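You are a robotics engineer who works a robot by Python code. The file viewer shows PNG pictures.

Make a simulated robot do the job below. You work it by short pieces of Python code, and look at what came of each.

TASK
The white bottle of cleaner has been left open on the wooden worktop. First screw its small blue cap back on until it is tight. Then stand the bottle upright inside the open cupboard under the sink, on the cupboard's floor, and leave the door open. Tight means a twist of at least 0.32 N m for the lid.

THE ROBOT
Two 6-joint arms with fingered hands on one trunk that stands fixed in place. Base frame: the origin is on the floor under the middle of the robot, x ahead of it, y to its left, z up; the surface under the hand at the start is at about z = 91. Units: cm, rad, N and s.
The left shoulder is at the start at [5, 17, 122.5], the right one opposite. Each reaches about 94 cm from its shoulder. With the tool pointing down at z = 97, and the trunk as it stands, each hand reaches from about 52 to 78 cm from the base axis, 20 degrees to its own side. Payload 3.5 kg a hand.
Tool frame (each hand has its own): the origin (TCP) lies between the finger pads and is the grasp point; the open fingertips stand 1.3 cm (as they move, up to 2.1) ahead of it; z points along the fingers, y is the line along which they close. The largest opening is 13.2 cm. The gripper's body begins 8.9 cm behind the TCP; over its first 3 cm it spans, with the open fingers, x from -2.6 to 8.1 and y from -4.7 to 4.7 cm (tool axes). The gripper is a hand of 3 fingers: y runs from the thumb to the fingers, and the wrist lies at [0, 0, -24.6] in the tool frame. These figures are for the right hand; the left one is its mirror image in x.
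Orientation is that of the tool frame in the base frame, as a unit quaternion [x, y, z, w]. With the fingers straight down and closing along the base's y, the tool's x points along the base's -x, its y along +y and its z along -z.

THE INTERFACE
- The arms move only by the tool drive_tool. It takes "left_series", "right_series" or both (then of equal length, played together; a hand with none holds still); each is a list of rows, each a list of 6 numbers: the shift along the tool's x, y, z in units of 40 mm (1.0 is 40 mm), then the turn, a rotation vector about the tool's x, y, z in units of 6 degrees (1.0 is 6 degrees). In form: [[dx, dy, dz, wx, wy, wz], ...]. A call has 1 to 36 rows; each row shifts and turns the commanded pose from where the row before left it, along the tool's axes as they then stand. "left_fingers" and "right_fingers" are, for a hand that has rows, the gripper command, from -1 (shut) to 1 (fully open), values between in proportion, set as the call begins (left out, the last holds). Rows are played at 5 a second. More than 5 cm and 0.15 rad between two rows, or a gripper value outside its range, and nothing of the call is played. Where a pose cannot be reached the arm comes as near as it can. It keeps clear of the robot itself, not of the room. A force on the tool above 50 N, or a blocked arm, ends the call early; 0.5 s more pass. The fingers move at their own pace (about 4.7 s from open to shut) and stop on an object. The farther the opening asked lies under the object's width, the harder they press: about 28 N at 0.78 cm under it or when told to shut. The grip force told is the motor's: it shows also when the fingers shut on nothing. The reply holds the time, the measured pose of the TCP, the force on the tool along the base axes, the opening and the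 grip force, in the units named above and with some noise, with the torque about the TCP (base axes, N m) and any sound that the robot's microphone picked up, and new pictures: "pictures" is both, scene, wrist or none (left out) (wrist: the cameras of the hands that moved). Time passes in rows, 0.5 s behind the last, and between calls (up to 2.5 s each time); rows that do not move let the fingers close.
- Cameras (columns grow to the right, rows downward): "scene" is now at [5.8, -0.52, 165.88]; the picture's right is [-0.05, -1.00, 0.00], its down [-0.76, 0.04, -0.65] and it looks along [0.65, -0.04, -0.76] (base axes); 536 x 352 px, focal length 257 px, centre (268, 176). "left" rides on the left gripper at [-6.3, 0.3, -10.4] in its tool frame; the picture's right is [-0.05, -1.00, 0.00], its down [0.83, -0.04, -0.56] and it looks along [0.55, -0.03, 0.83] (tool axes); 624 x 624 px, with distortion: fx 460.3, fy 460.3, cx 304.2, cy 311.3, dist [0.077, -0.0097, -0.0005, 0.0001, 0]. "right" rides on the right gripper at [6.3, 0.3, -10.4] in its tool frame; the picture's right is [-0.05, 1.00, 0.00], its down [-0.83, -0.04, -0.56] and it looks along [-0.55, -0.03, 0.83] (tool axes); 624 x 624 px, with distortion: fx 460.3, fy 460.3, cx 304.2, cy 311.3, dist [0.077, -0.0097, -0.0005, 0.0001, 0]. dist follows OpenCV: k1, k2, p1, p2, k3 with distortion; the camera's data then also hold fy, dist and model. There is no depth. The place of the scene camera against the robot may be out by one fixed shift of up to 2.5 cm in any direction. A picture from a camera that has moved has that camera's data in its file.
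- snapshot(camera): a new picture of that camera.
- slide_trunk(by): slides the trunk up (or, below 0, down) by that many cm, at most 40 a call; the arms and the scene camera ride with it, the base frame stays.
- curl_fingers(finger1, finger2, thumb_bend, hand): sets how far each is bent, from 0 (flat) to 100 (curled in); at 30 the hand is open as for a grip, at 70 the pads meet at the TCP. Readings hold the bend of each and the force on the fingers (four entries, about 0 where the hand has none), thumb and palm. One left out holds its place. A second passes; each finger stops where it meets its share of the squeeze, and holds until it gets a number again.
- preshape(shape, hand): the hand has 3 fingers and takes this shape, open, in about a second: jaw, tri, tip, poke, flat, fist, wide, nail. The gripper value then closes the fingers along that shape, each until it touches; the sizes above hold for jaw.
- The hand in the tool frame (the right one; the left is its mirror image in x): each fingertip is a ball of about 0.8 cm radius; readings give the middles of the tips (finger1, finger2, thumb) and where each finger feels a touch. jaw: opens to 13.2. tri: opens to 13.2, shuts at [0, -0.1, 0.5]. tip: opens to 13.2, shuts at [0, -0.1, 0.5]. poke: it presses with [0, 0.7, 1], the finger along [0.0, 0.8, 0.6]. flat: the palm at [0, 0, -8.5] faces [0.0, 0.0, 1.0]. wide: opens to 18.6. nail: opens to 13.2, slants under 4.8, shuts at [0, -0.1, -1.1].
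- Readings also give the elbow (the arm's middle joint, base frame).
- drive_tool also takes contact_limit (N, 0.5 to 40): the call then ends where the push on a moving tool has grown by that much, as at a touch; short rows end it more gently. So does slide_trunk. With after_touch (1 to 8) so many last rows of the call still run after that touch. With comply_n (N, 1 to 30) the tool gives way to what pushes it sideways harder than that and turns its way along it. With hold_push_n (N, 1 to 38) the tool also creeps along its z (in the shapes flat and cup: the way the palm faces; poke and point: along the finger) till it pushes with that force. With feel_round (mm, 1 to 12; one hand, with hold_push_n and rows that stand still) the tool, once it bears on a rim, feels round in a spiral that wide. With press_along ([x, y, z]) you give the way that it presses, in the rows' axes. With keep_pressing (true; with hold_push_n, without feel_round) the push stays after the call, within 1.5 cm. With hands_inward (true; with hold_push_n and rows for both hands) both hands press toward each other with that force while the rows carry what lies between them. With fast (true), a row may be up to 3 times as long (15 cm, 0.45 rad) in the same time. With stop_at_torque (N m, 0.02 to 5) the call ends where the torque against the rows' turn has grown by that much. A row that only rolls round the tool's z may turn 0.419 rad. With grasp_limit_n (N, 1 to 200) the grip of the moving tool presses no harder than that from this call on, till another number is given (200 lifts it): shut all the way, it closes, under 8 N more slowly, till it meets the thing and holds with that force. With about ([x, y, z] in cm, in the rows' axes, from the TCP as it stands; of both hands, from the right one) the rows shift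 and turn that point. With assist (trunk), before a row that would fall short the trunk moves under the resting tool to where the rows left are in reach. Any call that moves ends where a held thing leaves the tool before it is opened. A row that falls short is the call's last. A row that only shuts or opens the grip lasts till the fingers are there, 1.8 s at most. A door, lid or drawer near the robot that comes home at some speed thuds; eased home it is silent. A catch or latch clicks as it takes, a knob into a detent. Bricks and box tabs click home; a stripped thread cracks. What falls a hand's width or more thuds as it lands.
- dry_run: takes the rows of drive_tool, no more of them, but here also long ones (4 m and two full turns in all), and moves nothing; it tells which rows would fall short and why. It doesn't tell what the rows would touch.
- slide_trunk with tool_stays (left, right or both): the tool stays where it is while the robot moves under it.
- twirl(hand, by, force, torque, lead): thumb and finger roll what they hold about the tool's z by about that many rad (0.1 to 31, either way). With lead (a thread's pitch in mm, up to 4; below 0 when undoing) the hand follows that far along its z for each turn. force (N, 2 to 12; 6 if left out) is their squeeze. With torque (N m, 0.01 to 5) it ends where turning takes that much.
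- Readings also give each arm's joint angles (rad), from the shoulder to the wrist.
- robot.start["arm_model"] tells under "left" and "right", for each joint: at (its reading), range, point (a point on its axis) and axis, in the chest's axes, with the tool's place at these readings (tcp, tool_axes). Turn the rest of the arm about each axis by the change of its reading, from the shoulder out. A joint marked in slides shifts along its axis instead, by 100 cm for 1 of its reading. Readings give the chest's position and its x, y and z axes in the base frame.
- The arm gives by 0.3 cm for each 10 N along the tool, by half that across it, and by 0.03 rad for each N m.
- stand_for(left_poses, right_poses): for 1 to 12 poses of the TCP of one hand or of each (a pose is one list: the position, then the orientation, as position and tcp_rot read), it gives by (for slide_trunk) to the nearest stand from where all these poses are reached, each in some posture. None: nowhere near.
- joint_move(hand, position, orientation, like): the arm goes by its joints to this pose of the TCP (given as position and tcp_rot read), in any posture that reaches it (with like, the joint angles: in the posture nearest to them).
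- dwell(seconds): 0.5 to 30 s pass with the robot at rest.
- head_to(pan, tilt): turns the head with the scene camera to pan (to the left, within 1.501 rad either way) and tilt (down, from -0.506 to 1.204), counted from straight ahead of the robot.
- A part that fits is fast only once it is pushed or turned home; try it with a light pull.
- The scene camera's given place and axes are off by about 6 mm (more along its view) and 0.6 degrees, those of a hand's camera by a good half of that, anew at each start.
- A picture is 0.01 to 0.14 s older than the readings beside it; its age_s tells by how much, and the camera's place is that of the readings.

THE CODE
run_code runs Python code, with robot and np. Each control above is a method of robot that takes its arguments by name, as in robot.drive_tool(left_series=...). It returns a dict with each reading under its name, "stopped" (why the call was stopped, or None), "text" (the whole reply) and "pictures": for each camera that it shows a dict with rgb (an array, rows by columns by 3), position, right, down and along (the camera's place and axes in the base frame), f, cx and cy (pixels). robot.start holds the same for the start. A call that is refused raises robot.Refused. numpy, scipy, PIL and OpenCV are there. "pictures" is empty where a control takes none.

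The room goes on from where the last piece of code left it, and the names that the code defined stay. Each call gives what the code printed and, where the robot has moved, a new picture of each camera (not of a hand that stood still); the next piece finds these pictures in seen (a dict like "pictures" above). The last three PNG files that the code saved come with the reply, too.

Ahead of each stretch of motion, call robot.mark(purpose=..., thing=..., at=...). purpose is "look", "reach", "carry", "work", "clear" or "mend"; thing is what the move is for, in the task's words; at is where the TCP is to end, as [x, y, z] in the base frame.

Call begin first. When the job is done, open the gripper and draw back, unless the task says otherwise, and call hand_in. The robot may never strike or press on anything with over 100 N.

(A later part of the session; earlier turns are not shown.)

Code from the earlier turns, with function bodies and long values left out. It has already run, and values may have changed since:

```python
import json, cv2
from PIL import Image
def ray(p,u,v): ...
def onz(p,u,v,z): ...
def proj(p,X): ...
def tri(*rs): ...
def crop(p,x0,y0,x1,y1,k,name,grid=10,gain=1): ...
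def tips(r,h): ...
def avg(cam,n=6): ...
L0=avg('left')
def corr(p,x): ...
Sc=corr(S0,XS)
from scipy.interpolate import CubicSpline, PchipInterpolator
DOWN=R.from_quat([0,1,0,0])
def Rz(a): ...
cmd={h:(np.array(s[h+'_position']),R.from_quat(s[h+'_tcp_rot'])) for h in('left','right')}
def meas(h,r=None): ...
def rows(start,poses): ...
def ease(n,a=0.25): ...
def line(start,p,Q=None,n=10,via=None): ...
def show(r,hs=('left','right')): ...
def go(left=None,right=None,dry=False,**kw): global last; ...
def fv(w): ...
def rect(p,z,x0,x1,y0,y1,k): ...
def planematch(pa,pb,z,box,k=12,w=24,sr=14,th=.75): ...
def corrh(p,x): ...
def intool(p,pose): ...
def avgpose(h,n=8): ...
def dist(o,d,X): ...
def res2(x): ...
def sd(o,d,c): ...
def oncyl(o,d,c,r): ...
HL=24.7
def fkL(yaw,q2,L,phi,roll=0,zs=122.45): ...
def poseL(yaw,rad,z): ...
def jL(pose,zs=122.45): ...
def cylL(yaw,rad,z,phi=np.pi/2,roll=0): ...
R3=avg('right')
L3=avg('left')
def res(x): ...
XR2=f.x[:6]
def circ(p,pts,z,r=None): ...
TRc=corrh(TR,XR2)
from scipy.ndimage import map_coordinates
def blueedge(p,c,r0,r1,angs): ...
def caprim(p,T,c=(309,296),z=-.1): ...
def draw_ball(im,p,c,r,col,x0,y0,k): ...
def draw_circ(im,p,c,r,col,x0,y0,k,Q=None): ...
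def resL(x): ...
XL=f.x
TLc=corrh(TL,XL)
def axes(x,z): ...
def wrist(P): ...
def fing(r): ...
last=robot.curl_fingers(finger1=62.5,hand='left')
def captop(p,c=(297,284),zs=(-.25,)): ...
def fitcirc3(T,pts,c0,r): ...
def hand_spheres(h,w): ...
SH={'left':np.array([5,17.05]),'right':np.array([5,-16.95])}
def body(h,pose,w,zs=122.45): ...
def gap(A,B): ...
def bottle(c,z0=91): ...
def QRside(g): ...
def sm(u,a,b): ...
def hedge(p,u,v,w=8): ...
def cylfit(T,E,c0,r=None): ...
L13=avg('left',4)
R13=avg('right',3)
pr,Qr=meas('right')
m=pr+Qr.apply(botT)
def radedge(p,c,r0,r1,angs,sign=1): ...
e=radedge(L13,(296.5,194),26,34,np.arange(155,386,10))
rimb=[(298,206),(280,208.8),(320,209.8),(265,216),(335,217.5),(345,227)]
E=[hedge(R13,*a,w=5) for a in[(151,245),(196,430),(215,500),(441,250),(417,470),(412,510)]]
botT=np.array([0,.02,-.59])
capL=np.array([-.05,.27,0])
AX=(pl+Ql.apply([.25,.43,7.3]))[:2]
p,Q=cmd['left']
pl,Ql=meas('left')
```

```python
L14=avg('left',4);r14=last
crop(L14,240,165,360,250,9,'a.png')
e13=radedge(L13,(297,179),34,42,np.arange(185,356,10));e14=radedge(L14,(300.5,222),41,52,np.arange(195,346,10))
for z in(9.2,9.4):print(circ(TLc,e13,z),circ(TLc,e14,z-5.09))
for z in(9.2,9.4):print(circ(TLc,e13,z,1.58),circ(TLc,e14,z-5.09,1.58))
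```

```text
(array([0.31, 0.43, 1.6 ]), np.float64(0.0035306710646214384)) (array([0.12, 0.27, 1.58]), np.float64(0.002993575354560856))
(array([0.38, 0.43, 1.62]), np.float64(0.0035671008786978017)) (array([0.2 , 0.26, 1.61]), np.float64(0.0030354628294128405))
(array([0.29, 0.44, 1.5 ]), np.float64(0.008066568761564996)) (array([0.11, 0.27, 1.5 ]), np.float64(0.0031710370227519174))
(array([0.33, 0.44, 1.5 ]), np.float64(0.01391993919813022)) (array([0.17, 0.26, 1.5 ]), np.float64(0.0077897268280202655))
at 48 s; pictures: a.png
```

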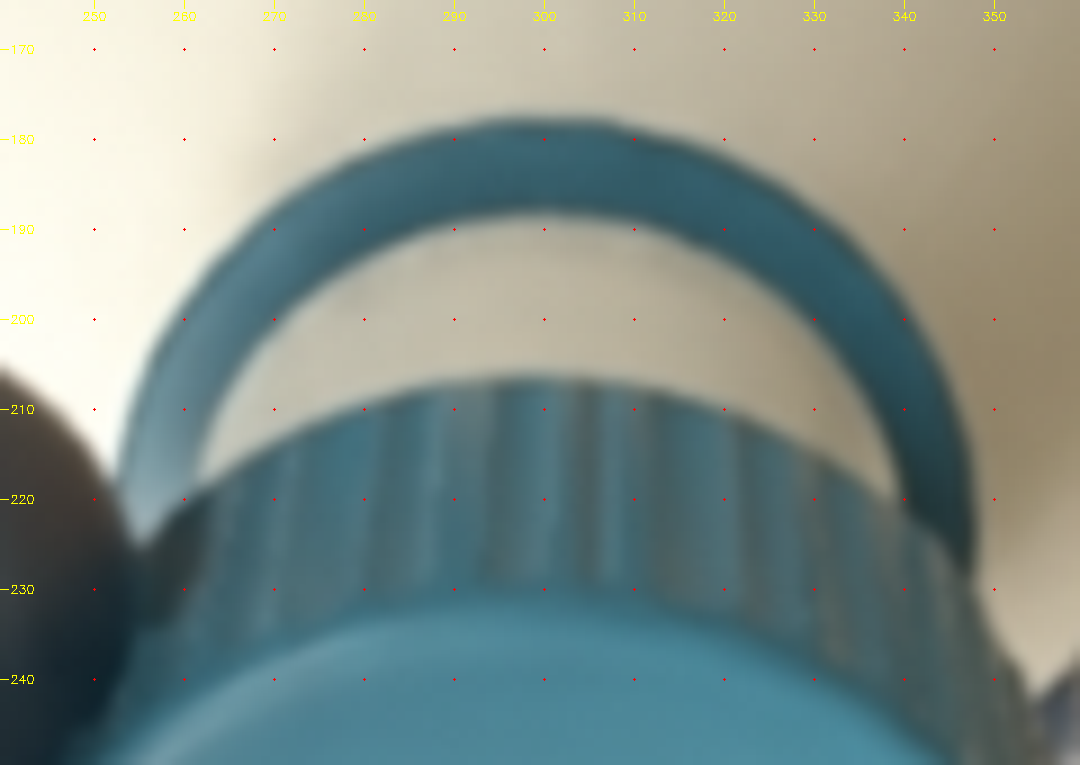

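```python
p,Q=cmd['left'];p1=p+Q.apply([.13,0.02,0])
P=[(p1-[0,0,d],Q) for d in np.r_[.25,.5,.7,np.arange(.85,2.3,.15)]]
r=go(left=P,contact_limit=2.5);fing(r)
```

```text
t 51.4 stopped stopped in row 13 (left hand): the force on the tool changed by as much as was asked; the commanded pose now lies on the row's line, as far along as the tool got {"left joints allow a turn about the tool's z of": [5.76, 0.0], 'trunk travel left (down, up)': [-71.0, 0.0], 'chest position': [0.01, 0.05, 122.41], 'stopped in row 13 (left hand)': "the force on the tool changed by as much as was asked; the commanded pose now lies on the row's line, as far along as the tool got"}
left {'position': [67.32, -4.1, 108.3], 'tcp_rot': [-0.459, 0.888, 0.0, 0.001], 'force': [0.2, 0.0, 1.7], 'torque': [-0.02, -0.02, 0.0], 'grip_width': 2.94, 'grip_force': 2.1, 'shape': 'fingers', 'bend': [61.0, 62.0, 64.0], 'finger forces': [2.0, 0.5, 0.0, 0.0, 1.5, 0.1], 'fingertips': [[-1.22, 2.33, 0.58], [1.18, 2.2, 0.46], [-0.04, -1.99, 0.5]], 'touch': [[-0.76, 1.72, 0.58], [0.58, 1.67, 0.47], [-0.09, -1.31, 0.5]], 'joint angles': [-0.328, 1.726, 0.0, 0.246, -0.002, -1.726, 2.852], 'elbow': [58.08, -1.03, 131.24]}
t 51.4 stopped in row 13 (left hand): the force on the tool changed by as much as was asked; the commanded pose now lies on the row's line, as far along as the tool got None
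  left [67.32, -4.1, 108.3] [61.0, 62.0, 64.0] [2.0, 0.5, 0.0, 0.0, 1.5, 0.1] [[-1.22, 2.33, 0.58], [1.18, 2.2, 0.46], [-0.04, -1.99, 0.5]] 2.94 2.1 None [-0.02, -0.02, 0.0]
  right [67.66, -3.53, 100.0] [54.0, 54.0, 53.0] [11.6, 11.6, 0.0, 0.1, 21.4, 0.0] [[1.21, 3.45, 0.47], [-1.17, 3.5, 0.5], [-0.04, -3.47, 0.3]] 5.33 24.4 None [-0.01, -0.01, 0.02]
at 51 s; pictures: scene, right, left
```

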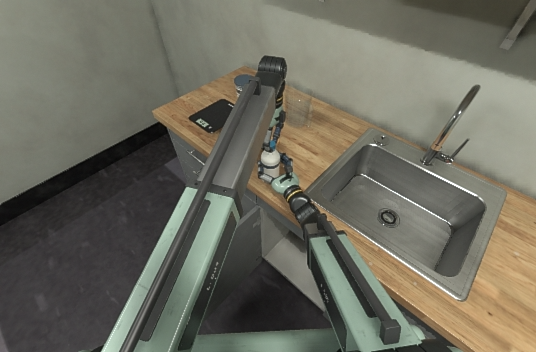

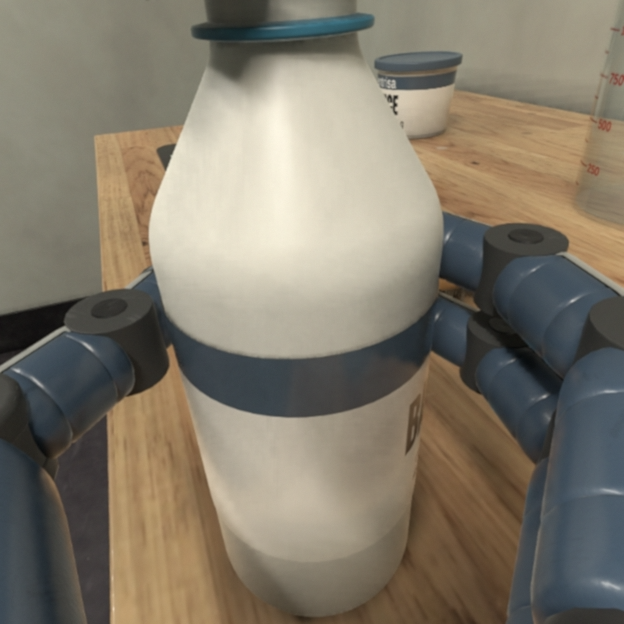

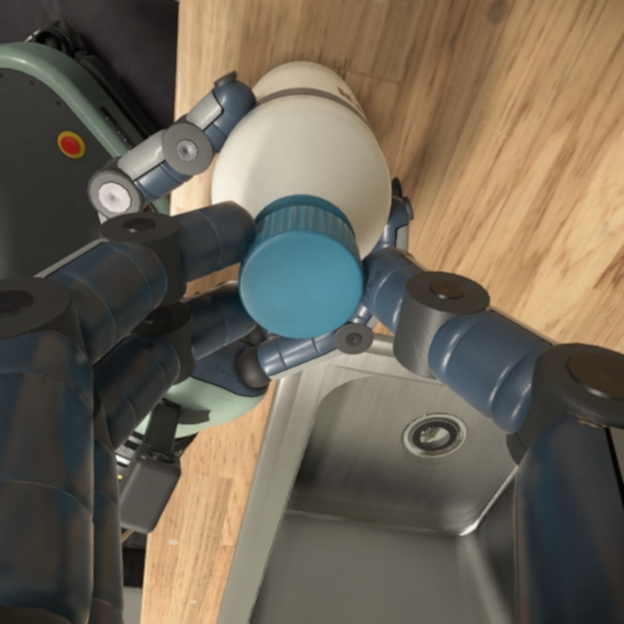

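```python
L15=avg('left',3);R15=avg('right',3);print(captop(L15,c=(300,284),zs=(-.2,)))
robot.mark(purpose='work',thing='small blue cap',at=[67.3,-4.0,108.0])
r=robot.drive_tool(left_series=[[0]*6]*2,left_fingers=fv(2.0),grasp_limit_n=13);last=r;fing(r)
def turn(ws,**kw):
    global last
    r=robot.drive_tool(left_series=[[0,0,0,0,0,float(np.degrees(w)/6)] for w in ws],about=[-.05,.22,0],**kw);last=r;cmd['left']=meas('left');show(r);return r
try:r=turn([.08,.15]+[.2]*26,hold_push_n=3,stop_at_torque=.17)
except robot.Refused as e:
    print(e);r=turn([.08]+[.147]*35,hold_push_n=3,stop_at_torque=.17)
```

```text
[(array([-0.04,  0.24,  1.5 ]), np.float64(0.0073447325566006055))]
t 52.8 None None
  left [67.3, -4.18, 108.03] [61.0, 62.0, 64.0] [4.2, 3.1, 0.1, 0.1, 6.8, 0.0] [[-1.17, 2.16, 0.48], [1.19, 2.14, 0.47], [0.08, -1.88, 0.34]] 2.41 8.0 [0.41, 0.0, 0.36] [0.01, -0.01, -0.02]
  right [67.66, -3.52, 100.01] [54.0, 54.0, 53.0] [11.3, 11.6, 0.0, 0.0, 21.9, 0.0] [[1.21, 3.45, 0.47], [-1.17, 3.5, 0.5], [-0.04, -3.47, 0.3]] 5.33 23.9 [-0.26, 0.02, 0.2] [-0.03, -0.06, 0.01]
t 58.4 stopped stopped in row 26 (left hand): the torque grew by the amount asked; the commanded pose is now the measured one {"left joints allow a turn about the tool's z of": [1.222, -4.712], 'trunk travel left (down, up)': [-71.0, 0.0], 'chest position': [0.02, 0.05, 122.41], 'stopped in row 26 (left hand)': 'the torque grew by the amount asked; the commanded pose is now the measured one'}
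left {'position': [67.34, -3.71, 107.81], 'tcp_rot': [0.972, -0.234, 0.002, -0.001], 'force': [0.7, 0.1, 0.6], 'torque': [-0.04, -0.01, -0.01], 'grip_width': 2.27, 'grip_force': 10.2, 'shape': 'jaw', 'bend': [62.0, 63.0, 64.0], 'finger forces': [5.9, 5.5, 0.0, 0.0, 10.2, 0.0], 'fingertips': [[-1.17, 2.16, 0.48], [1.22, 2.03, 0.5], [0.08, -1.88, 0.34]], 'touch': [[-0.89, 1.67, 0.44], [0.73, 1.59, 0.48], [0.07, -1.23, 0.42]], 'joint angles': [-0.321, 1.723, 0.0, 0.243, 0.0, -1.717, -1.723], 'elbow': [57.9, -0.96, 131.01]}
right {'position': [67.51, -3.64, 100.17], 'tcp_rot': [0.693, 0.145, 0.691, -0.145], 'force': [-0.6, -0.3, 0.2], 'torque': [0.04, 0.01, 0.0], 'grip_width': 5.35, 'grip_force': 23.9, 'shape': 'jaw', 'bend': [54.0, 54.0, 54.0], 'finger forces': [12.1, 11.9, 0.1, 0.0, 22.1, 0.0], 'fingertips': [[1.21, 3.45, 0.47], [-1.17, 3.5, 0.5], [0.03, -3.48, 0.35]], 'touch': [[1.14, 2.98, 0.44], [-1.07, 2.99, 0.39], [-0.01, -3.0, -0.27]], 'joint angles': [-0.089, 1.066, 0.0, 0.038, 2.534, -0.588, -1.045], 'elbow': [36.2, -14.69, 105.16]}
at 58 s; pictures: scene, right, left
```

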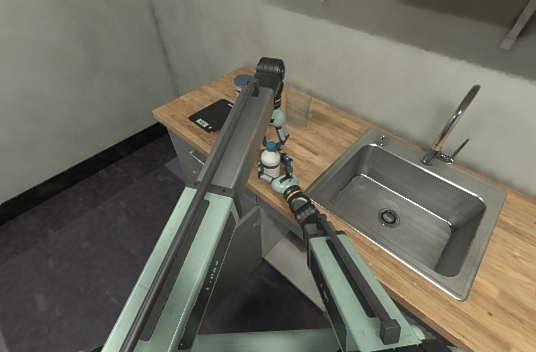

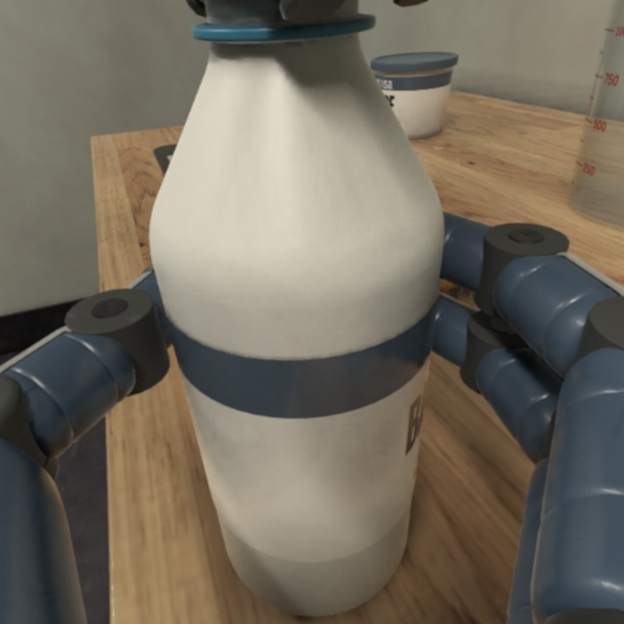

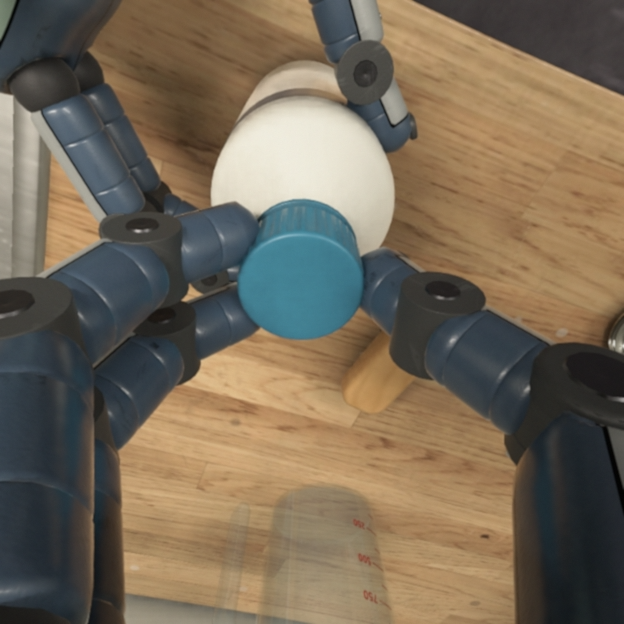

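```python
L16=avg('left',3);R16=avg('right',3)
r=robot.drive_tool(left_series=[[0]*6]*2,left_fingers=fv(1.3),grasp_limit_n=26);last=r;fing(r)
r=turn([.035]*20,hold_push_n=3,stop_at_torque=.42)
L17=avg('left',3);R17=avg('right',3)
Image.fromarray(np.hstack([p['rgb'][180:350,215:390] for p in(L15,L16,L17)])).resize((175*9,170*3),Image.BICUBIC).save('a.png')
Image.fromarray(np.vstack([np.clip(p['rgb'][0:70,150:450]*1.6,0,255).astype(np.uint8) for p in(R15,R16,R17)])).resize((1200,840),Image.BICUBIC).save('b.png')
```

```text
t 58.9 None None
  left [67.35, -3.71, 107.81] [62.0, 63.0, 64.0] [9.6, 8.6, 0.1, 0.0, 16.0, 0.1] [[-1.14, 2.15, 0.5], [1.22, 2.03, 0.5], [0.06, -1.82, 0.31]] 2.24 18.0 [0.45, 0.35, 0.12] [0.0, 0.04, 0.02]
  right [67.53, -3.65, 100.18] [54.0, 54.0, 54.0] [12.0, 11.8, 0.0, 0.1, 22.3, 0.1] [[1.21, 3.45, 0.47], [-1.17, 3.5, 0.5], [0.03, -3.48, 0.35]] 5.35 24.3 [-0.01, -0.3, -0.99] [0.01, -0.01, 0.03]
t 65.2 stopped stopped in row 16 (left hand): the torque grew by the amount asked; the commanded pose is now the measured one {"left joints allow a turn about the tool's z of": [0.698, -5.236], 'trunk travel left (down, up)': [-71.0, 0.0], 'chest position': [0.03, 0.05, 122.41], 'stopped in row 16 (left hand)': 'the torque grew by the amount asked; the commanded pose is now the measured one'}
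left {'position': [67.39, -4.02, 107.71], 'tcp_rot': [0.885, -0.466, 0.001, 0.0], 'force': [0.1, -1.8, 0.5], 'torque': [-0.01, 0.03, 0.3], 'grip_width': 2.25, 'grip_force': 26.3, 'shape': 'jaw', 'bend': [61.0, 66.0, 64.0], 'finger forces': [15.3, 14.5, 0.0, 0.0, 23.7, 0.0], 'fingertips': [[-1.2, 2.33, 0.49], [1.23, 1.59, 0.46], [0.06, -1.82, 0.31]], 'touch': [[-0.86, 1.82, 0.53], [0.77, 1.22, 0.45], [0.06, -1.23, 0.39]], 'joint angles': [-0.323, 1.719, 0.0, 0.246, 0.0, -1.719, -2.217], 'elbow': [57.85, -0.96, 130.64]}
right {'position': [67.51, -3.66, 100.19], 'tcp_rot': [0.694, 0.141, 0.693, -0.135], 'force': [-1.5, 0.6, -1.5], 'torque': [-0.04, -0.02, -0.31], 'grip_width': 5.36, 'grip_force': 23.9, 'shape': 'jaw', 'bend': [54.0, 54.0, 54.0], 'finger forces': [11.7, 11.2, 0.0, 0.0, 24.7, 0.0], 'fingertips': [[1.21, 3.45, 0.47], [-1.17, 3.5, 0.5], [0.02, -3.57, 0.31]], 'touch': [[1.25, 2.89, 0.42], [-1.2, 2.92, 0.44], [-0.04, -3.16, -0.2]], 'joint angles': [-0.098, 1.065, 0.0, 0.037, 2.58, -0.578, -1.094], 'elbow': [36.35, -14.1, 105.08]}
at 65 s; pictures: scene, right, left, a.png, b.png
```

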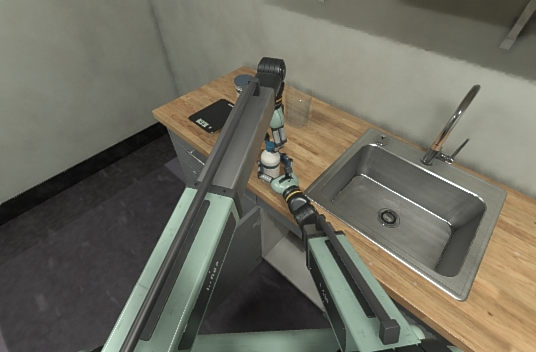

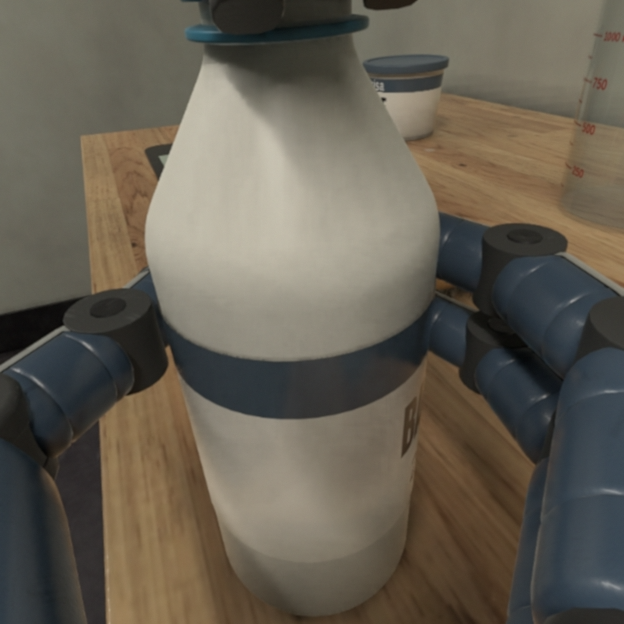

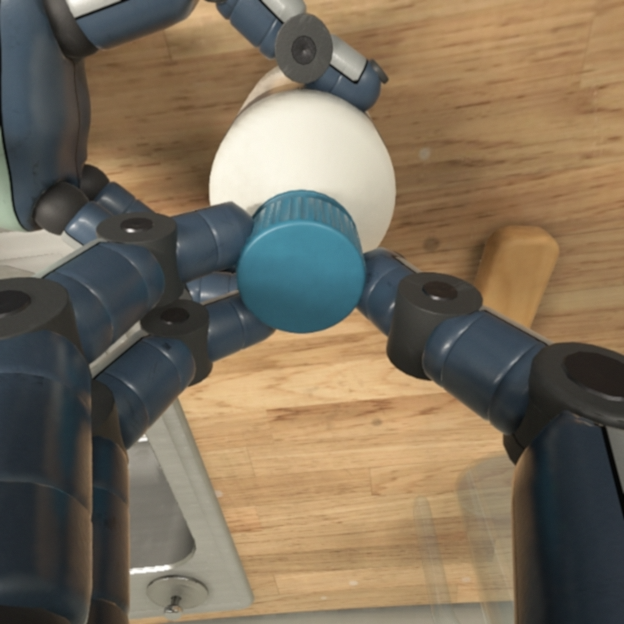

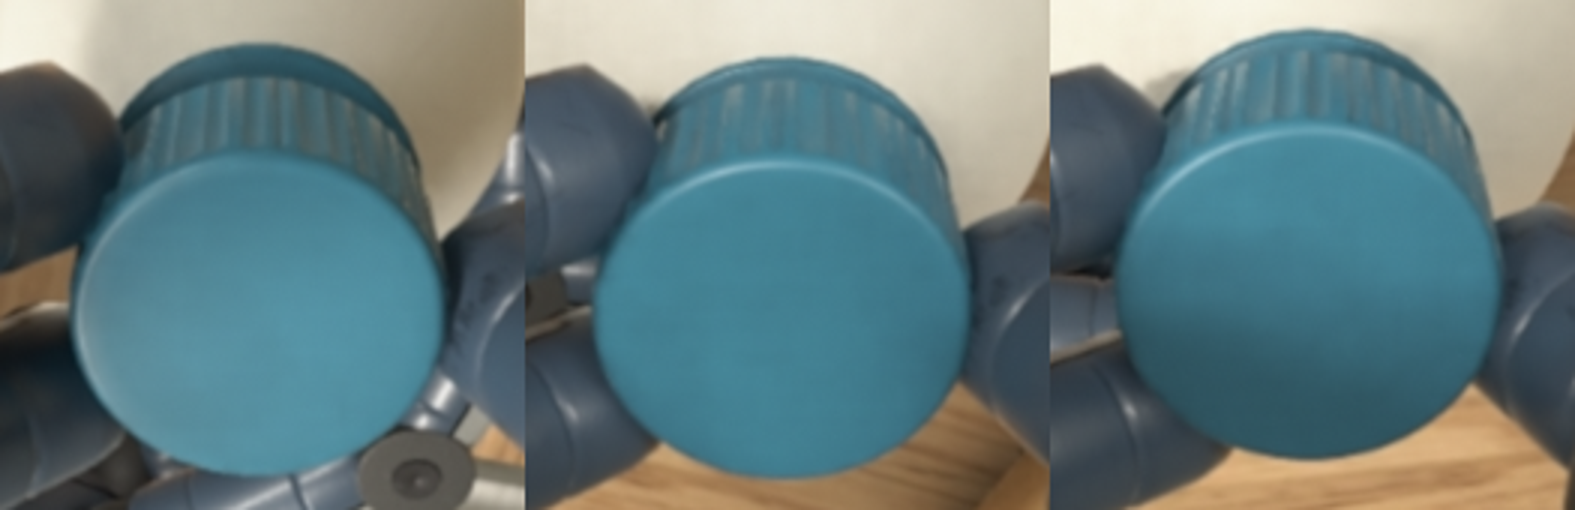

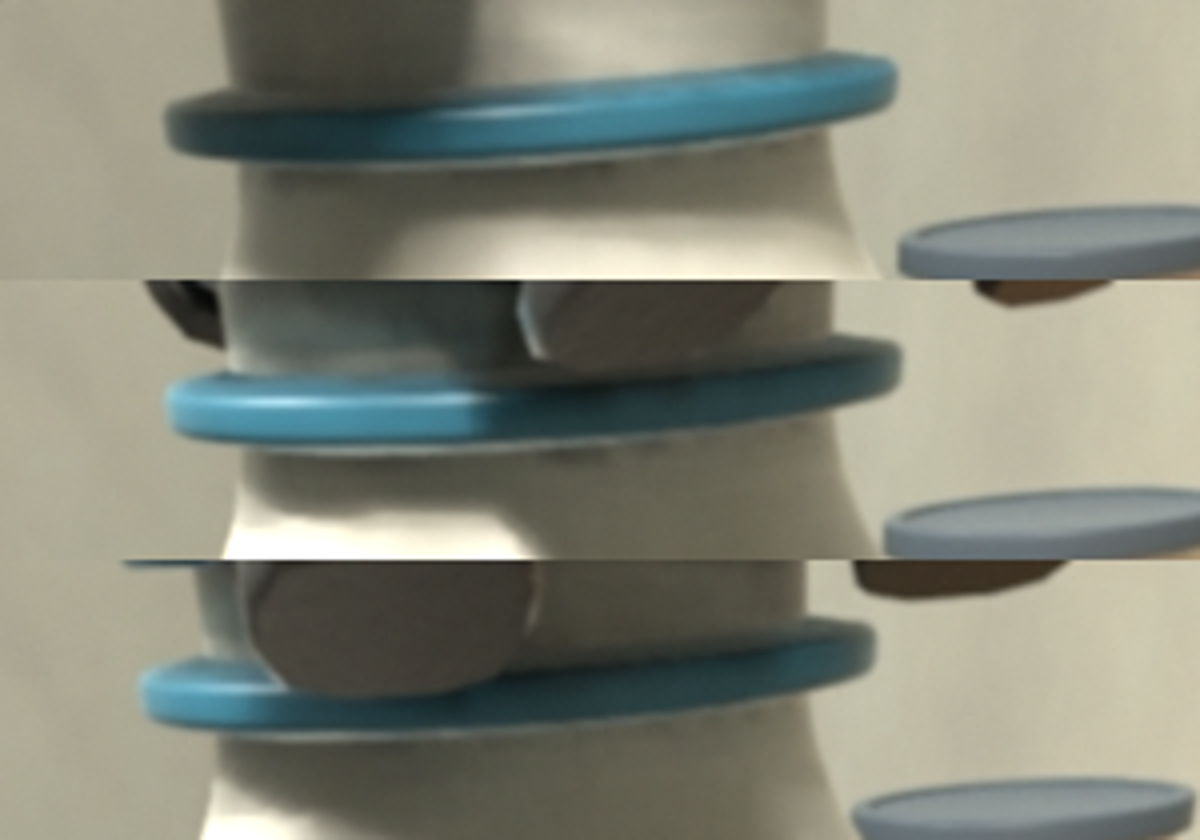

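```python
cmd['left']=meas('left');p0,Q0=cmd['left']
ya,q2a,La=jL(cmd['left']);rolla=(Rz(ya).inv()*Q0*DOWN.inv()).as_rotvec()[2];rada=np.hypot(p0[0]-5,p0[1]-17.07)
park=fkL(np.radians(13),np.radians(128),54,np.radians(38),rolla);radb=np.hypot(park[0][0]-5,park[0][1]-17.07);print(park[0],rolla)
n=17;PL=[cmd['left']]*4
for i in range(n):
    tt=(i+1)/n;u=sm(tt,0,1);v=sm(tt,.15,1)
    PL.append(cylL(ya+(np.radians(13)-ya)*v,rada+(radb-rada)*sm(tt,.1,1),p0[2]+(park[0][2]-p0[2])*u,np.radians(38)*v,rolla))
print([(round(float(jL(p)[2]),1),round(float(jL(p)[1]),2)) for p in PL],np.linalg.norm(np.array(rows(cmd['left'],PL))[:,:3],axis=1).max()*4)
d=robot.dry_run(left_series=rows(cmd['left'],PL));print(d['text'])
if d['text'].startswith('every row'):
    robot.mark(purpose='clear',thing='small blue cap',at=[float(v) for v in park[0]])
    r=go(left=PL,left_fingers=fv(6.5));fing(r)
```

```text
[ 61.28  30.06 136.23] 2.4981206341835733
[(66.6, 1.72), (66.6, 1.72), (66.6, 1.72), (66.6, 1.72), (66.7, 1.73), (66.8, 1.74), (66.8, 1.76), (66.4, 1.78), (65.6, 1.82), (64.5, 1.85), (63.2, 1.9), (61.9, 1.94), (60.5, 1.99), (59.2, 2.04), (57.9, 2.08), (56.8, 2.12), (55.8, 2.16), (55.1, 2.19), (54.5, 2.21), (54.1, 2.23), (54.0, 2.23)] 4.384358173167755
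every row is in reach
left fingertips at the last pose, as now bent (base frame): [[60.4, 28.9, 134.2], [62.3, 28.4, 135.7], [62.4, 32.0, 136.4]]
t 70.8 stopped None {"left joints allow a turn about the tool's z of": [0.698, -5.236], 'trunk travel left (down, up)': [-71.0, 0.0], 'chest position': [0.02, 0.09, 122.42]}
left {'position': [61.67, 30.64, 136.19], 'tcp_rot': [0.924, -0.2, 0.296, -0.133], 'force': [-1.2, -0.3, -0.7], 'torque': [-0.01, -0.02, -0.02], 'grip_width': 6.54, 'grip_force': 0.1, 'shape': 'jaw', 'bend': [50.0, 50.0, 50.0], 'finger forces': [0.1, 0.0, 0.0, 0.0, 0.0, 0.0], 'fingertips': [[-1.18, 4.13, 0.55], [1.17, 4.06, 0.55], [-0.06, -4.16, 0.39]], 'joint angles': [0.243, 2.227, 0.0, 0.124, 0.019, -1.564, -2.232], 'elbow': [39.1, 25.2, 149.5]}
t 70.8 None None
  left [61.67, 30.64, 136.19] [50.0, 50.0, 50.0] [0.1, 0.0, 0.0, 0.0, 0.0, 0.0] [[-1.18, 4.13, 0.55], [1.17, 4.06, 0.55], [-0.06, -4.16, 0.39]] 6.54 0.1 None [-0.01, -0.02, -0.02]
  right [67.51, -3.62, 100.18] [54.0, 54.0, 54.0] [12.1, 11.9, 0.1, 0.1, 22.3, 0.1] [[1.21, 3.45, 0.47], [-1.17, 3.5, 0.5], [0.0, -3.55, 0.34]] 5.36 23.7 None [0.01, 0.0, 0.01]
at 71 s; pictures: scene, right, left
```

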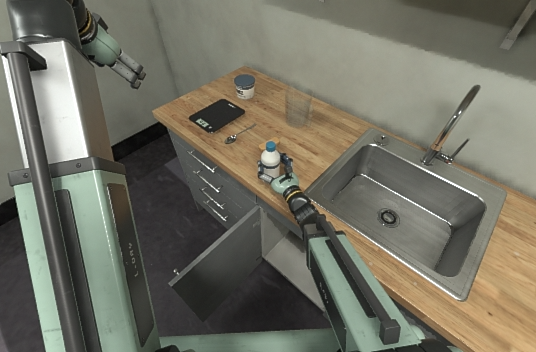

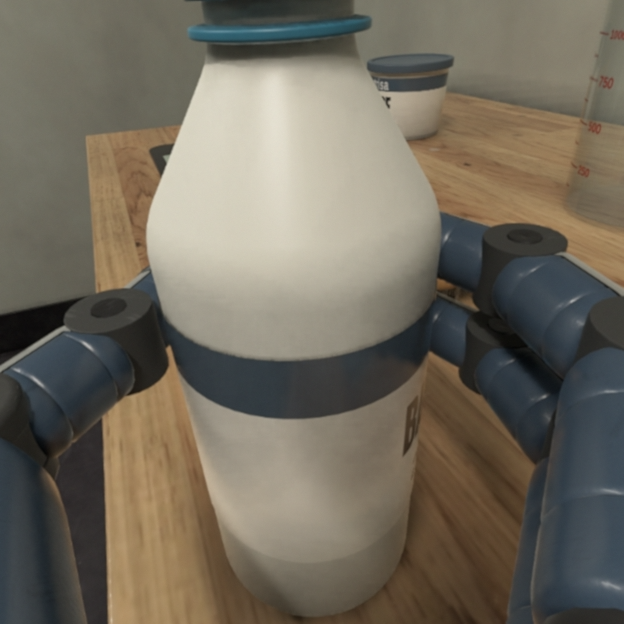

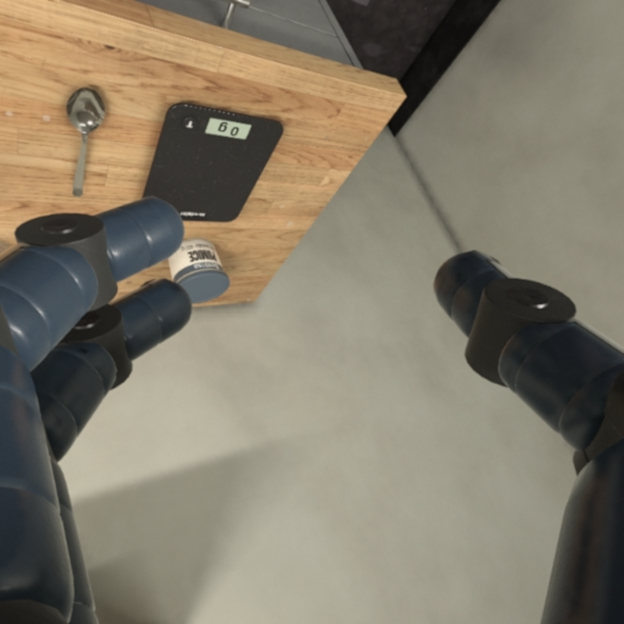

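```python
def nt(X):X=np.array(X);return np.stack([(X[...,0]-X[...,1]-61.1)/2**.5,(X[...,0]+X[...,1]-67.5)/2**.5,X[...,2]],-1)
def xy(n,t):return np.array([(n+t)/2**.5+64.3,(t-n)/2**.5+3.2])
L0c,L3c=corrh(L0,XL),corrh(L3,XL);R3c=corrh(R3,XR2)
X,e=tri(ray(Sc,259.5,207),ray(L3c,494,405));print('hinge top inner',nt(X),e)
X,e=tri(ray(Sc,171,286.3),ray(L0c,274,270));print('door end inner',nt(X),e)
for z in(70.5,71.5,72.5):print(z,nt(onz(L0c,596,1,z)),nt(onz(L3c,306,622,z)),nt(onz(R3c,400,180,z)),nt(onz(R3c,526,283,z)))
for z in(12,14,16):print('floor edge',z,nt(onz(Sc,263,257,z)),nt(onz(Sc,323,311,z)),nt(onz(L0c,510,74,z)),nt(onz(L0c,556,155,z)),nt(onz(L3c,457,452,z)),nt(onz(L3c,570,558,z)))
print('closed door top',nt(onz(Sc,348,275,71.5)))
BOX={'top':((0,-150,87),(65,80,91)),'apron':((4.5,-150,71),(65,80,87)),'door':((-40,0,10),(5,2,72)),'drawers':((4.5,0,0),(65,80,87)),'door2':((4.5,-90,10),(7,-43.3,72)),'handle2':((1,-50,52),(5,-46,70)),'floor':((6.5,-90,0),(65,0,14.5))}
def clear(S):
    N=nt(S[:,:3]);o={}
    for k,(a,b) in BOX.items():o[k]=float((np.linalg.norm(np.maximum(0,np.maximum(np.array(a)-N,N-np.array(b))),axis=1)-S[:,3]).min())
    N=S[:,:3];o['base']=float((np.linalg.norm(np.maximum(0,np.maximum(np.array([-30,-25,0])-N,N-np.array([34,25,28]))),axis=1)-S[:,3]).min())
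    return o
def armR(psi,rho,z,dl):
    psi,dl=np.radians(psi),np.radians(dl);Q=QRside(psi+dl)
    return np.r_[SH['right']+rho*np.array([np.cos(psi),np.sin(psi)]),z]+Q.apply([0,0,HL]),Q
def parR(pose):
    p,Q=pose;W=p-Q.apply([0,0,HL]);d=W[:2]-SH['right'];z=Q.apply([0,0,1]);psi=np.degrees(np.arctan2(d[1],d[0]))
    return np.array([psi,np.linalg.norm(d),p[2],np.degrees(np.arctan2(z[1],z[0]))-psi])
def withbottle(pose,zs,w=5.4):
    c=pose[0]+pose[1].apply(botT);Bq=bottle(c,c[2]-9.15);Bq[0,2]+=2.25;Bq[1,2]+=.5
    return np.vstack([body('right',pose,w,zs),Bq])
def spl(keys,ts,n):
    f=PchipInterpolator(ts,np.array(keys,float));return [armR(*f(u)) for u in np.clip(ease(n,.15),0,1)]
k0=parR(cmd['right']);print(k0)
PA=spl([k0,k0+[0,0,2.6,0],[13,39.5,103.3,20],[19.5,37,101,21.5],[18,31.8,93.5,22],[15,28.3,87.5,22]],[0,.15,.38,.6,.82,1],24)
for P in PA:
    k=parR(P);c=clear(withbottle(P,122.45));print(nt(P[0]),'L %.1f q2 %.2f'%(np.hypot(k[1],122.45-k[2]),np.arctan2(k[1],122.45-k[2])),{a:round(b,1) for a,b in c.items() if b<8})
for dz in range(0,56,6):
    P=(PA[-1][0]-[0,0,dz],PA[-1][1]);pl,Ql=meas('left')
    print(dz,{a:round(b,1) for a,b in clear(withbottle(P,122.45-dz)).items() if b<10},'left',{a:round(b,1) for a,b in clear(body('left',(pl-[0,0,dz],Ql),6.5,122.45-dz)).items() if b<15})
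go(right=PA,dry=True)
```

```text
hinge top inner [ 4.38  0.16 71.06] [0.03, 0.03]
door end inner [-40.4   -0.06  71.58] [0.02, 0.02]
70.5 [ 3.98 -0.41 70.5 ] [-23.72  -0.03  70.5 ] [-7.38  0.15 70.5 ] [-30.21   0.36  70.5 ]
71.5 [ 3.62 -0.06 71.5 ] [-23.44   0.21  71.5 ] [-7.02  0.02 71.5 ] [-29.43   0.23  71.5 ]
72.5 [ 3.26  0.3  72.5 ] [-23.15   0.45  72.5 ] [-6.67 -0.11 72.5 ] [-28.64   0.1   72.5 ]
floor edge 12 [ 7.11  1.31 12.  ] [  6.81 -43.16  12.  ] [  6.8  -21.34  12.  ] [  6.56 -44.61  12.  ] [  6.86 -14.47  12.  ] [  7.06 -43.39  12.  ]
floor edge 14 [ 6.49  0.71 14.  ] [  6.2  -43.17  14.  ] [  6.4  -20.62  14.  ] [  6.16 -43.49  14.  ] [  6.56 -13.99  14.  ] [  6.76 -42.38  14.  ]
floor edge 16 [ 5.88  0.12 16.  ] [  5.59 -43.19  16.  ] [  6.   -19.91  16.  ] [  5.76 -42.37  16.  ] [  6.27 -13.5   16.  ] [  6.46 -41.36  16.  ]
closed door top [  4.5  -43.49  71.5 ]
[  4.96  40.42 100.2   19.04]
[  7.17  -2.17 100.36] L 46.1 q2 1.07 {'top': 0.2, 'apron': 4.2, 'drawers': 4.7}
[  7.17  -2.17 100.83] L 45.8 q2 1.08 {'top': 0.7, 'apron': 4.7, 'drawers': 5.1}
[  7.17  -2.17 101.58] L 45.5 q2 1.09 {'top': 1.4, 'apron': 5.4, 'drawers': 5.9}
[  7.17  -2.17 102.42] L 45.1 q2 1.11 {'top': 2.3, 'apron': 6.3, 'drawers': 6.7}
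[  7.15  -2.16 102.83] L 44.9 q2 1.12 {'top': 2.7, 'apron': 6.7, 'drawers': 7.0}
[  6.25  -1.69 103.01] L 44.8 q2 1.12 {'top': 2.9, 'apron': 6.9, 'drawers': 7.1}
[  4.34  -0.76 103.15] L 44.6 q2 1.12 {'top': 3.0, 'apron': 7.0, 'drawers': 7.1}
[  1.92   0.28 103.24] L 44.3 q2 1.12 {'top': 3.1, 'apron': 7.4, 'drawers': 7.4}
[ -0.5    1.15 103.29] L 44.0 q2 1.12 {'top': 3.2}
[ -2.51   1.7  103.27] L 43.8 q2 1.12 {'top': 3.6}
[ -4.78   2.15 102.98] L 43.5 q2 1.11 {'top': 4.5}
[ -7.09   2.4  102.47] L 43.3 q2 1.09 {'top': 5.8}
[ -8.99   2.33 101.8 ] L 43.0 q2 1.07 {'top': 7.0}
[-10.01   1.89 101.03] L 42.8 q2 1.05 {'top': 7.6}
[-10.38   1.03  99.93] L 42.6 q2 1.01 {'top': 7.6}
[-10.69  -0.11  98.28] L 42.5 q2 0.97 {'top': 6.6}
[-10.92  -1.38  96.37] L 42.6 q2 0.91 {'top': 5.4}
[-11.06  -2.63  94.45] L 42.8 q2 0.86 {'top': 4.6}
[-11.08  -3.73  92.75] L 43.2 q2 0.81 {'top': 4.2}
[-10.92  -4.81  91.11] L 43.6 q2 0.77 {'top': 4.1}
[-10.62  -5.87  89.52] L 44.2 q2 0.73 {'top': 3.9}
[-10.34  -6.62  88.4 ] L 44.6 q2 0.70 {'top': 3.7}
[-10.16  -7.06  87.72] L 44.9 q2 0.69 {'top': 3.5}
[-10.1   -7.21  87.5 ] L 45.0 q2 0.68 {'top': 3.5, 'apron': 8.0}
0 {'top': 3.5, 'apron': 8.0, 'door': 9.1} left {}
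6 {'top': 5.2, 'apron': 8.0, 'door': 5.3} left {}
12 {'top': 9.5, 'apron': 8.0, 'door': 4.5} left {}
18 {'apron': 8.0, 'door': 4.5} left {}
24 {'apron': 9.9, 'door': 4.5} left {}
30 {'door': 4.5} left {}
36 {'door': 4.5} left {}
42 {'door': 4.5} left {}
48 {'door': 4.5, 'base': 6.3} left {}
54 {'door': 4.5, 'base': 0.3} left {'door': 11.4}
right hand would fall short: row 17, 18, 19, 20, 21, 22, 23, 24 (row 17: the arm would meet the robot's body; short by 1.4 cm and 0.0 rad; no clear posture reaches the last pose from here; it does with the tool turned by [-0.227, 0.297, 0.367] rad about the base axes; with assist the robot looks for a place from which the rows are in reach)
right fingertips at the last pose, as now bent (base frame): [[54.4, 2.7, 88.6], [54.4, 2.7, 86.2], [50.2, 8.3, 87.4]]
at 71 s; pictures: scene
```

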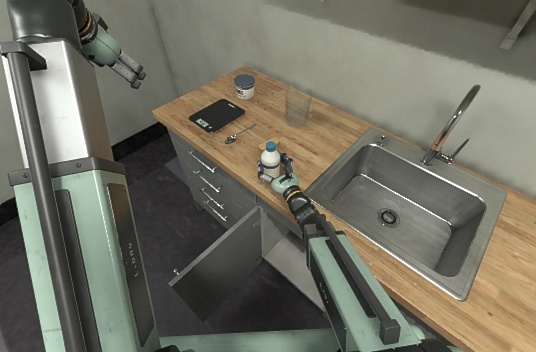

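```python
import re
def dry(P,h='right'):
    return robot.dry_run(**{h+'_series':rows(cmd[h],P)})['text'].split('\n')[0]
for psi in(-15,-10,-5,0,4,8,12,16,20,25):
    qs=np.arange(1.1,.66,-.02)
    P=[armR(psi,44*np.sin(q),122.45-44*np.cos(q),25) for q in qs]
    tx=dry(P);m=re.search(r'\(row (\d+): ([^;]*);',tx)
    print(psi,(round(qs[int(m.group(1))-1],2),m.group(2)) if m else tx)
```

```text
-15 (np.float64(0.92), "the arm would meet the robot's body")
-10 (np.float64(0.9), "the arm would meet the robot's body")
-5 (np.float64(0.88), "the arm would meet the robot's body")
0 (np.float64(0.86), "the arm would meet the robot's body")
4 (np.float64(0.88), "the arm would meet the robot's body")
8 (np.float64(0.88), "the arm would meet the robot's body")
12 (np.float64(0.9), "the arm would meet the robot's body")
16 (np.float64(0.92), "the arm would meet the robot's body")
20 (np.float64(0.94), "the arm would meet the robot's body")
25 (np.float64(0.96), "the arm would meet the robot's body")
at 71 s; pictures: scene
```

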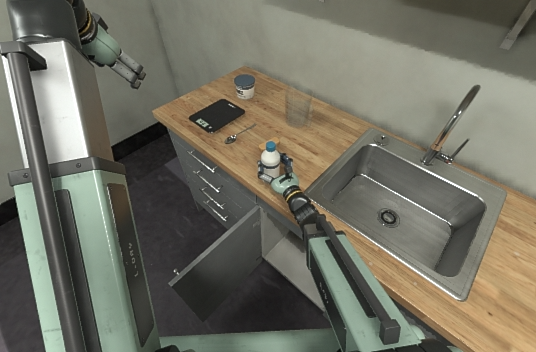

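```python
PA=spl([k0,k0+[0,0,2.5,0],[9,39.5,103.1,33],[13,38,102.2,54],[15,35,98.1,74]],[0,.17,.42,.68,1],19)
def rep(Ps,zs,w=5.4,b=True):
    for P in Ps:
        k=parR(P);c=clear(withbottle(P,zs) if b else body('right',P,w,zs));print(nt(P[0]),'psi %.0f L %.1f q2 %.2f'%(k[0],np.hypot(k[1],zs-k[2]),np.arctan2(k[1],zs-k[2])),{a:round(b_,1) for a,b_ in c.items() if b_<8})
rep(PA,122.45)
park2=fkL(np.radians(13),2.37,54,np.radians(46),rolla)
PL=line(cmd['left'],park2[0],park2[1],n=19)
for dz in range(0,72,7):
    P=(PA[-1][0]-[0,0,dz],PA[-1][1])
    print(dz,{a:round(b,1) for a,b in clear(withbottle(P,122.45-dz)).items() if b<10},'left',*[{a:round(b,1) for a,b in clear(body('left',(pk[0]-[0,0,dz],pk[1]),6.5,122.45-dz)).items() if b<15} for pk in(park,park2)])
go(right=PA,left=PL,dry=True)
print(np.linalg.norm(np.array(rows(cmd['right'],PA))[:,3:],axis=1).max()*6/57.3,np.linalg.norm(np.array(rows(cmd['right'],PA))[:,:3],axis=1).max()*4)
D=57
PB=spl([[15,35,98.1-D,74],[3,35,98.1-D,70],[-4,35.2,97.8-D,50],[-8,38,95.5-D,31],[-10,43,91.7-D,16]],[0,.22,.48,.74,1],20)
rep(PB,122.45-D)
print(dry([PA[9],PA[-1]]+[(p+[0,0,D],Q) for p,Q in PB]))
```

```text
[  7.17  -2.17 100.42] psi 5 L 46.0 q2 1.07 {'top': 0.3, 'apron': 4.3, 'drawers': 4.7}
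[  7.17  -2.17 101.06] psi 5 L 45.7 q2 1.08 {'top': 0.9, 'apron': 4.9, 'drawers': 5.4}
[  7.17  -2.17 102.01] psi 5 L 45.3 q2 1.10 {'top': 1.9, 'apron': 5.9, 'drawers': 6.3}
[  7.17  -2.17 102.66] psi 5 L 45.0 q2 1.12 {'top': 2.5, 'apron': 6.5, 'drawers': 6.9}
[  6.44  -1.89 102.84] psi 5 L 44.9 q2 1.12 {'top': 2.7, 'apron': 6.7, 'drawers': 7.0}
[  4.06  -1.07 102.98] psi 6 L 44.6 q2 1.12 {'top': 2.8, 'apron': 6.8, 'drawers': 7.0}
[  0.79  -0.2  103.06] psi 8 L 44.3 q2 1.12 {'top': 2.9, 'apron': 7.6, 'drawers': 7.6}
[ -2.55   0.38 103.1 ] psi 9 L 44.0 q2 1.12 {'top': 3.5}
[ -5.65   0.61 103.06] psi 10 L 43.8 q2 1.11 {'top': 5.1}
[ -9.11   0.55 102.89] psi 11 L 43.6 q2 1.11 {'top': 7.6}
[-12.58   0.11 102.64] psi 12 L 43.4 q2 1.10 {}
[-15.71  -0.67 102.33] psi 13 L 43.2 q2 1.09 {}
[-18.27  -1.66 101.96] psi 13 L 42.9 q2 1.07 {}
[-20.63  -2.85 101.4 ] psi 14 L 42.8 q2 1.06 {}
[-22.81  -4.19 100.65] psi 14 L 42.7 q2 1.03 {'top': 8.0}
[-24.77  -5.65  99.75] psi 15 L 42.6 q2 1.01 {'top': 7.7}
[-26.28  -7.    98.86] psi 15 L 42.6 q2 0.98 {'top': 7.4}
[-27.09  -7.82  98.29] psi 15 L 42.6 q2 0.97 {'top': 7.3}
[-27.34  -8.1   98.1 ] psi 15 L 42.6 q2 0.96 {'top': 7.2}
0 {'top': 7.2} left {} {}
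7 {'top': 5.0} left {} {}
14 {'top': 5.2, 'apron': 9.4, 'door': 7.3} left {} {}
21 {'top': 8.1, 'apron': 9.4, 'door': 5.3} left {} {}
28 {'apron': 9.5, 'door': 4.2} left {} {}
35 {'door': 4.2} left {} {}
42 {'door': 4.2} left {} {}
49 {'door': 4.2} left {} {}
56 {'door': 4.2, 'base': 6.5} left {'door': 9.9} {'door': 13.8}
63 {'door': 4.2, 'base': 2.1} left {'door': 6.0} {'door': 8.7}
70 {'door': 4.2, 'base': -2.6} left {'door': 2.0} {'door': 4.0}
every row is in reach
left fingertips at the last pose, as now bent (base frame): [[57.9, 26.9, 141.0], [59.6, 25.8, 142.4], [60.6, 33.6, 145.3]]
right fingertips at the last pose, as now bent (base frame): [[42.8, 17.5, 99.1], [42.8, 17.4, 96.7], [35.8, 17.6, 97.9]]
0.11139340979469987 3.5129841636971775
[-26.79  -8.1   41.1 ] psi 14 L 42.6 q2 0.96 {'door': 4.3, 'base': 5.9}
[-25.12  -8.12  41.1 ] psi 12 L 42.6 q2 0.96 {'door': 4.4, 'base': 6.6}
[-22.38  -8.15  41.1 ] psi 9 L 42.6 q2 0.96 {'door': 4.7}
[-19.25  -8.23  41.1 ] psi 6 L 42.6 q2 0.96 {'door': 5.0}
[-16.46  -8.34  41.1 ] psi 4 L 42.6 q2 0.96 {'door': 5.4, 'handle2': 7.8}
[-13.8   -8.32  41.09] psi 1 L 42.6 q2 0.96 {'door': 5.6, 'handle2': 7.0}
[-10.59  -8.12  41.05] psi -0 L 42.7 q2 0.96 {'door': 5.4, 'door2': 7.8, 'handle2': 6.3}
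[-7.08 -8.   40.97] psi -2 L 42.8 q2 0.96 {'door': 5.3, 'door2': 7.1, 'handle2': 5.7}
[-3.61 -8.15 40.88] psi -3 L 42.9 q2 0.96 {'door': 5.5, 'drawers': 7.9, 'door2': 6.4, 'handle2': 5.1}
[-0.54 -8.54 40.74] psi -4 L 43.0 q2 0.96 {'door': 5.9, 'drawers': 7.2, 'door2': 5.7, 'handle2': 4.7}
[ 2.57 -8.94 40.4 ] psi -5 L 43.6 q2 0.96 {'door': 6.3, 'drawers': 6.5, 'door2': 5.1, 'handle2': 4.3}
[ 5.75 -9.37 39.86] psi -6 L 44.4 q2 0.96 {'door': 6.7, 'drawers': 6.7, 'door2': 4.6, 'handle2': 4.0}
[ 8.85 -9.85 39.22] psi -7 L 45.4 q2 0.96 {'door': 7.5, 'drawers': 7.2, 'door2': 4.1, 'handle2': 3.7}
[ 11.7  -10.37  38.55] psi -8 L 46.5 q2 0.95 {'drawers': 7.7, 'door2': 3.6, 'handle2': 3.4}
[ 14.35 -10.9   37.86] psi -9 L 47.6 q2 0.95 {'door2': 3.3, 'handle2': 3.3}
[ 16.96 -11.41  37.06] psi -9 L 48.9 q2 0.95 {'door2': 3.0, 'handle2': 3.1, 'base': 7.9}
[ 19.49 -11.85  36.17] psi -10 L 50.4 q2 0.95 {'door2': 2.7, 'handle2': 2.9, 'base': 7.9}
[ 21.53 -12.15  35.37] psi -10 L 51.7 q2 0.95 {'door2': 2.5, 'handle2': 2.9, 'base': 7.8}
[ 22.7  -12.28  34.87] psi -10 L 52.6 q2 0.95 {'door2': 2.4, 'handle2': 2.8, 'base': 7.8}
[ 23.08 -12.32  34.7 ] psi -10 L 52.9 q2 0.95 {'door2': 2.4, 'handle2': 2.8, 'base': 7.8}
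right hand would fall short: row 2 (row 2: joint 3 at its end (1 is at the shoulder); short by 9.5 cm and 0.297 rad; another posture of the arm reaches the last pose; with assist the robot looks for a place from which the rows are in reach)
at 71 s; pictures: scene
```

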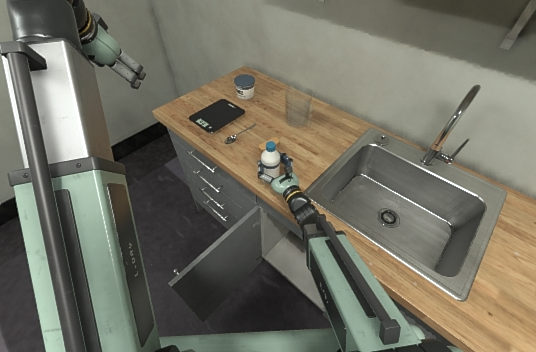

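```python
for yw,L_,ph in[(13,54,46),(7,54,55),(4,54,60),(4,54,70),(0,54,70),(40,54,46),(48,54,46)]:
    pk=fkL(np.radians(yw),2.38,L_,np.radians(ph),rolla)
    print(yw,pk[0],[(dz,{a:round(b,1) for a,b in clear(body('left',(pk[0]-[0,0,dz],pk[1]),6.5,122.45-dz)).items() if b<12}) for dz in(55,69.5)],round(gap(body('left',pk,6.5),withbottle(PA[-1],122.45)),1))
print(dry(PA[1::2]+[PA[-1]]+[(p+[0,0,D],Q) for p,Q in PB]))
```

```text
13 [ 58.62  29.45 144.37] [(55, {}), (69.5, {'door': 4.1})] 18.2
7 [ 62.07  24.08 147.36] [(55, {}), (69.5, {'door': 4.4})] 18.2
4 [ 63.51  21.16 149.18] [(55, {'top': 9.6}), (69.5, {'door': 5.1})] 18.2
4 [ 65.33  21.29 153.08] [(55, {'top': 9.6}), (69.5, {'top': 9.4, 'door': 8.4})] 18.2
0 [ 65.47  17.07 153.08] [(55, {'top': 7.3}), (69.5, {'top': 7.1, 'apron': 9.8, 'door': 7.5, 'drawers': 9.8})] 18.2
40 [ 47.16  52.44 144.37] [(55, {}), (69.5, {'door': 7.9})] 18.2
48 [ 41.82  57.97 144.37] [(55, {}), (69.5, {'door': 9.9})] 18.2
every row is in reach
at 71 s; pictures: scene
```

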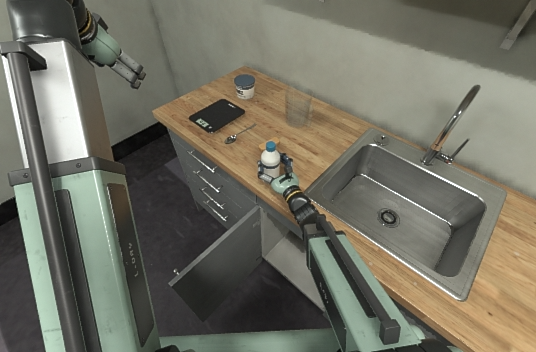

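```python
park2=fkL(np.radians(5),2.37,54,np.radians(70),rolla)
PL=line(cmd['left'],park2[0],park2[1],n=19)
tx=robot.dry_run(left_series=rows(cmd['left'],PL),right_series=rows(cmd['right'],PA))['text'];print(tx)
if tx.startswith('every row'):
    robot.mark(purpose='carry',thing='white bottle of cleaner',at=[float(PB[-1][0][0]),float(PB[-1][0][1]),23.2])
    r=go(right=PA,left=PL);print(nt(meas('right')[0]),parR(meas('right')))
```

```text
every row is in reach
left fingertips at the last pose, as now bent (base frame): [[65.4, 20.0, 149.1], [66.1, 18.7, 150.9], [66.9, 26.1, 154.7]]
right fingertips at the last pose, as now bent (base frame): [[42.8, 17.5, 99.1], [42.8, 17.4, 96.7], [35.8, 17.6, 97.9]]
t 75.1 stopped None {"left joints allow a turn about the tool's z of": [0.698, -5.236], "right joints allow a turn about the tool's z of": [3.491, -2.269], 'trunk travel left (down, up)': [-71.0, 0.0], 'chest position': [0.0, 0.1, 122.42]}
left {'position': [65.86, 22.63, 152.47], 'tcp_rot': [0.787, -0.229, 0.536, -0.202], 'force': [0.2, 0.8, 0.2], 'torque': [-0.01, 0.0, -0.01], 'grip_width': 6.54, 'grip_force': 0.0, 'shape': 'jaw', 'bend': [50.0, 50.0, 50.0], 'finger forces': [0.1, 0.0, 0.0, 0.0, 0.1, 0.1], 'fingertips': [[-1.18, 4.13, 0.55], [1.17, 4.06, 0.55], [-0.06, -4.16, 0.39]], 'joint angles': [0.101, 2.363, 0.0, 0.12, 0.024, -1.143, -2.232], 'elbow': [35.68, 19.98, 153.82]}
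right {'position': [39.27, 17.11, 98.07], 'tcp_rot': [0.509, 0.496, 0.506, -0.489], 'force': [0.1, 0.7, -3.2], 'torque': [0.0, 0.0, 0.0], 'grip_width': 5.34, 'grip_force': 24.0, 'shape': 'jaw', 'bend': [54.0, 54.0, 54.0], 'finger forces': [12.0, 11.8, 0.1, 0.1, 22.2, 0.0], 'fingertips': [[1.21, 3.45, 0.47], [-1.17, 3.5, 0.5], [0.0, -3.55, 0.34]], 'touch': [[1.21, 3.0, 0.33], [-1.23, 2.98, 0.36], [-0.03, -3.08, -0.2]], 'joint angles': [-0.272, 0.963, 0.0, 0.003, 1.74, -1.318, -0.63], 'elbow': [30.54, -9.98, 104.14]}
[-27.53  -7.86  98.07] [15.62 34.81 98.07 72.66]
at 75 s; pictures: scene, right, left
```

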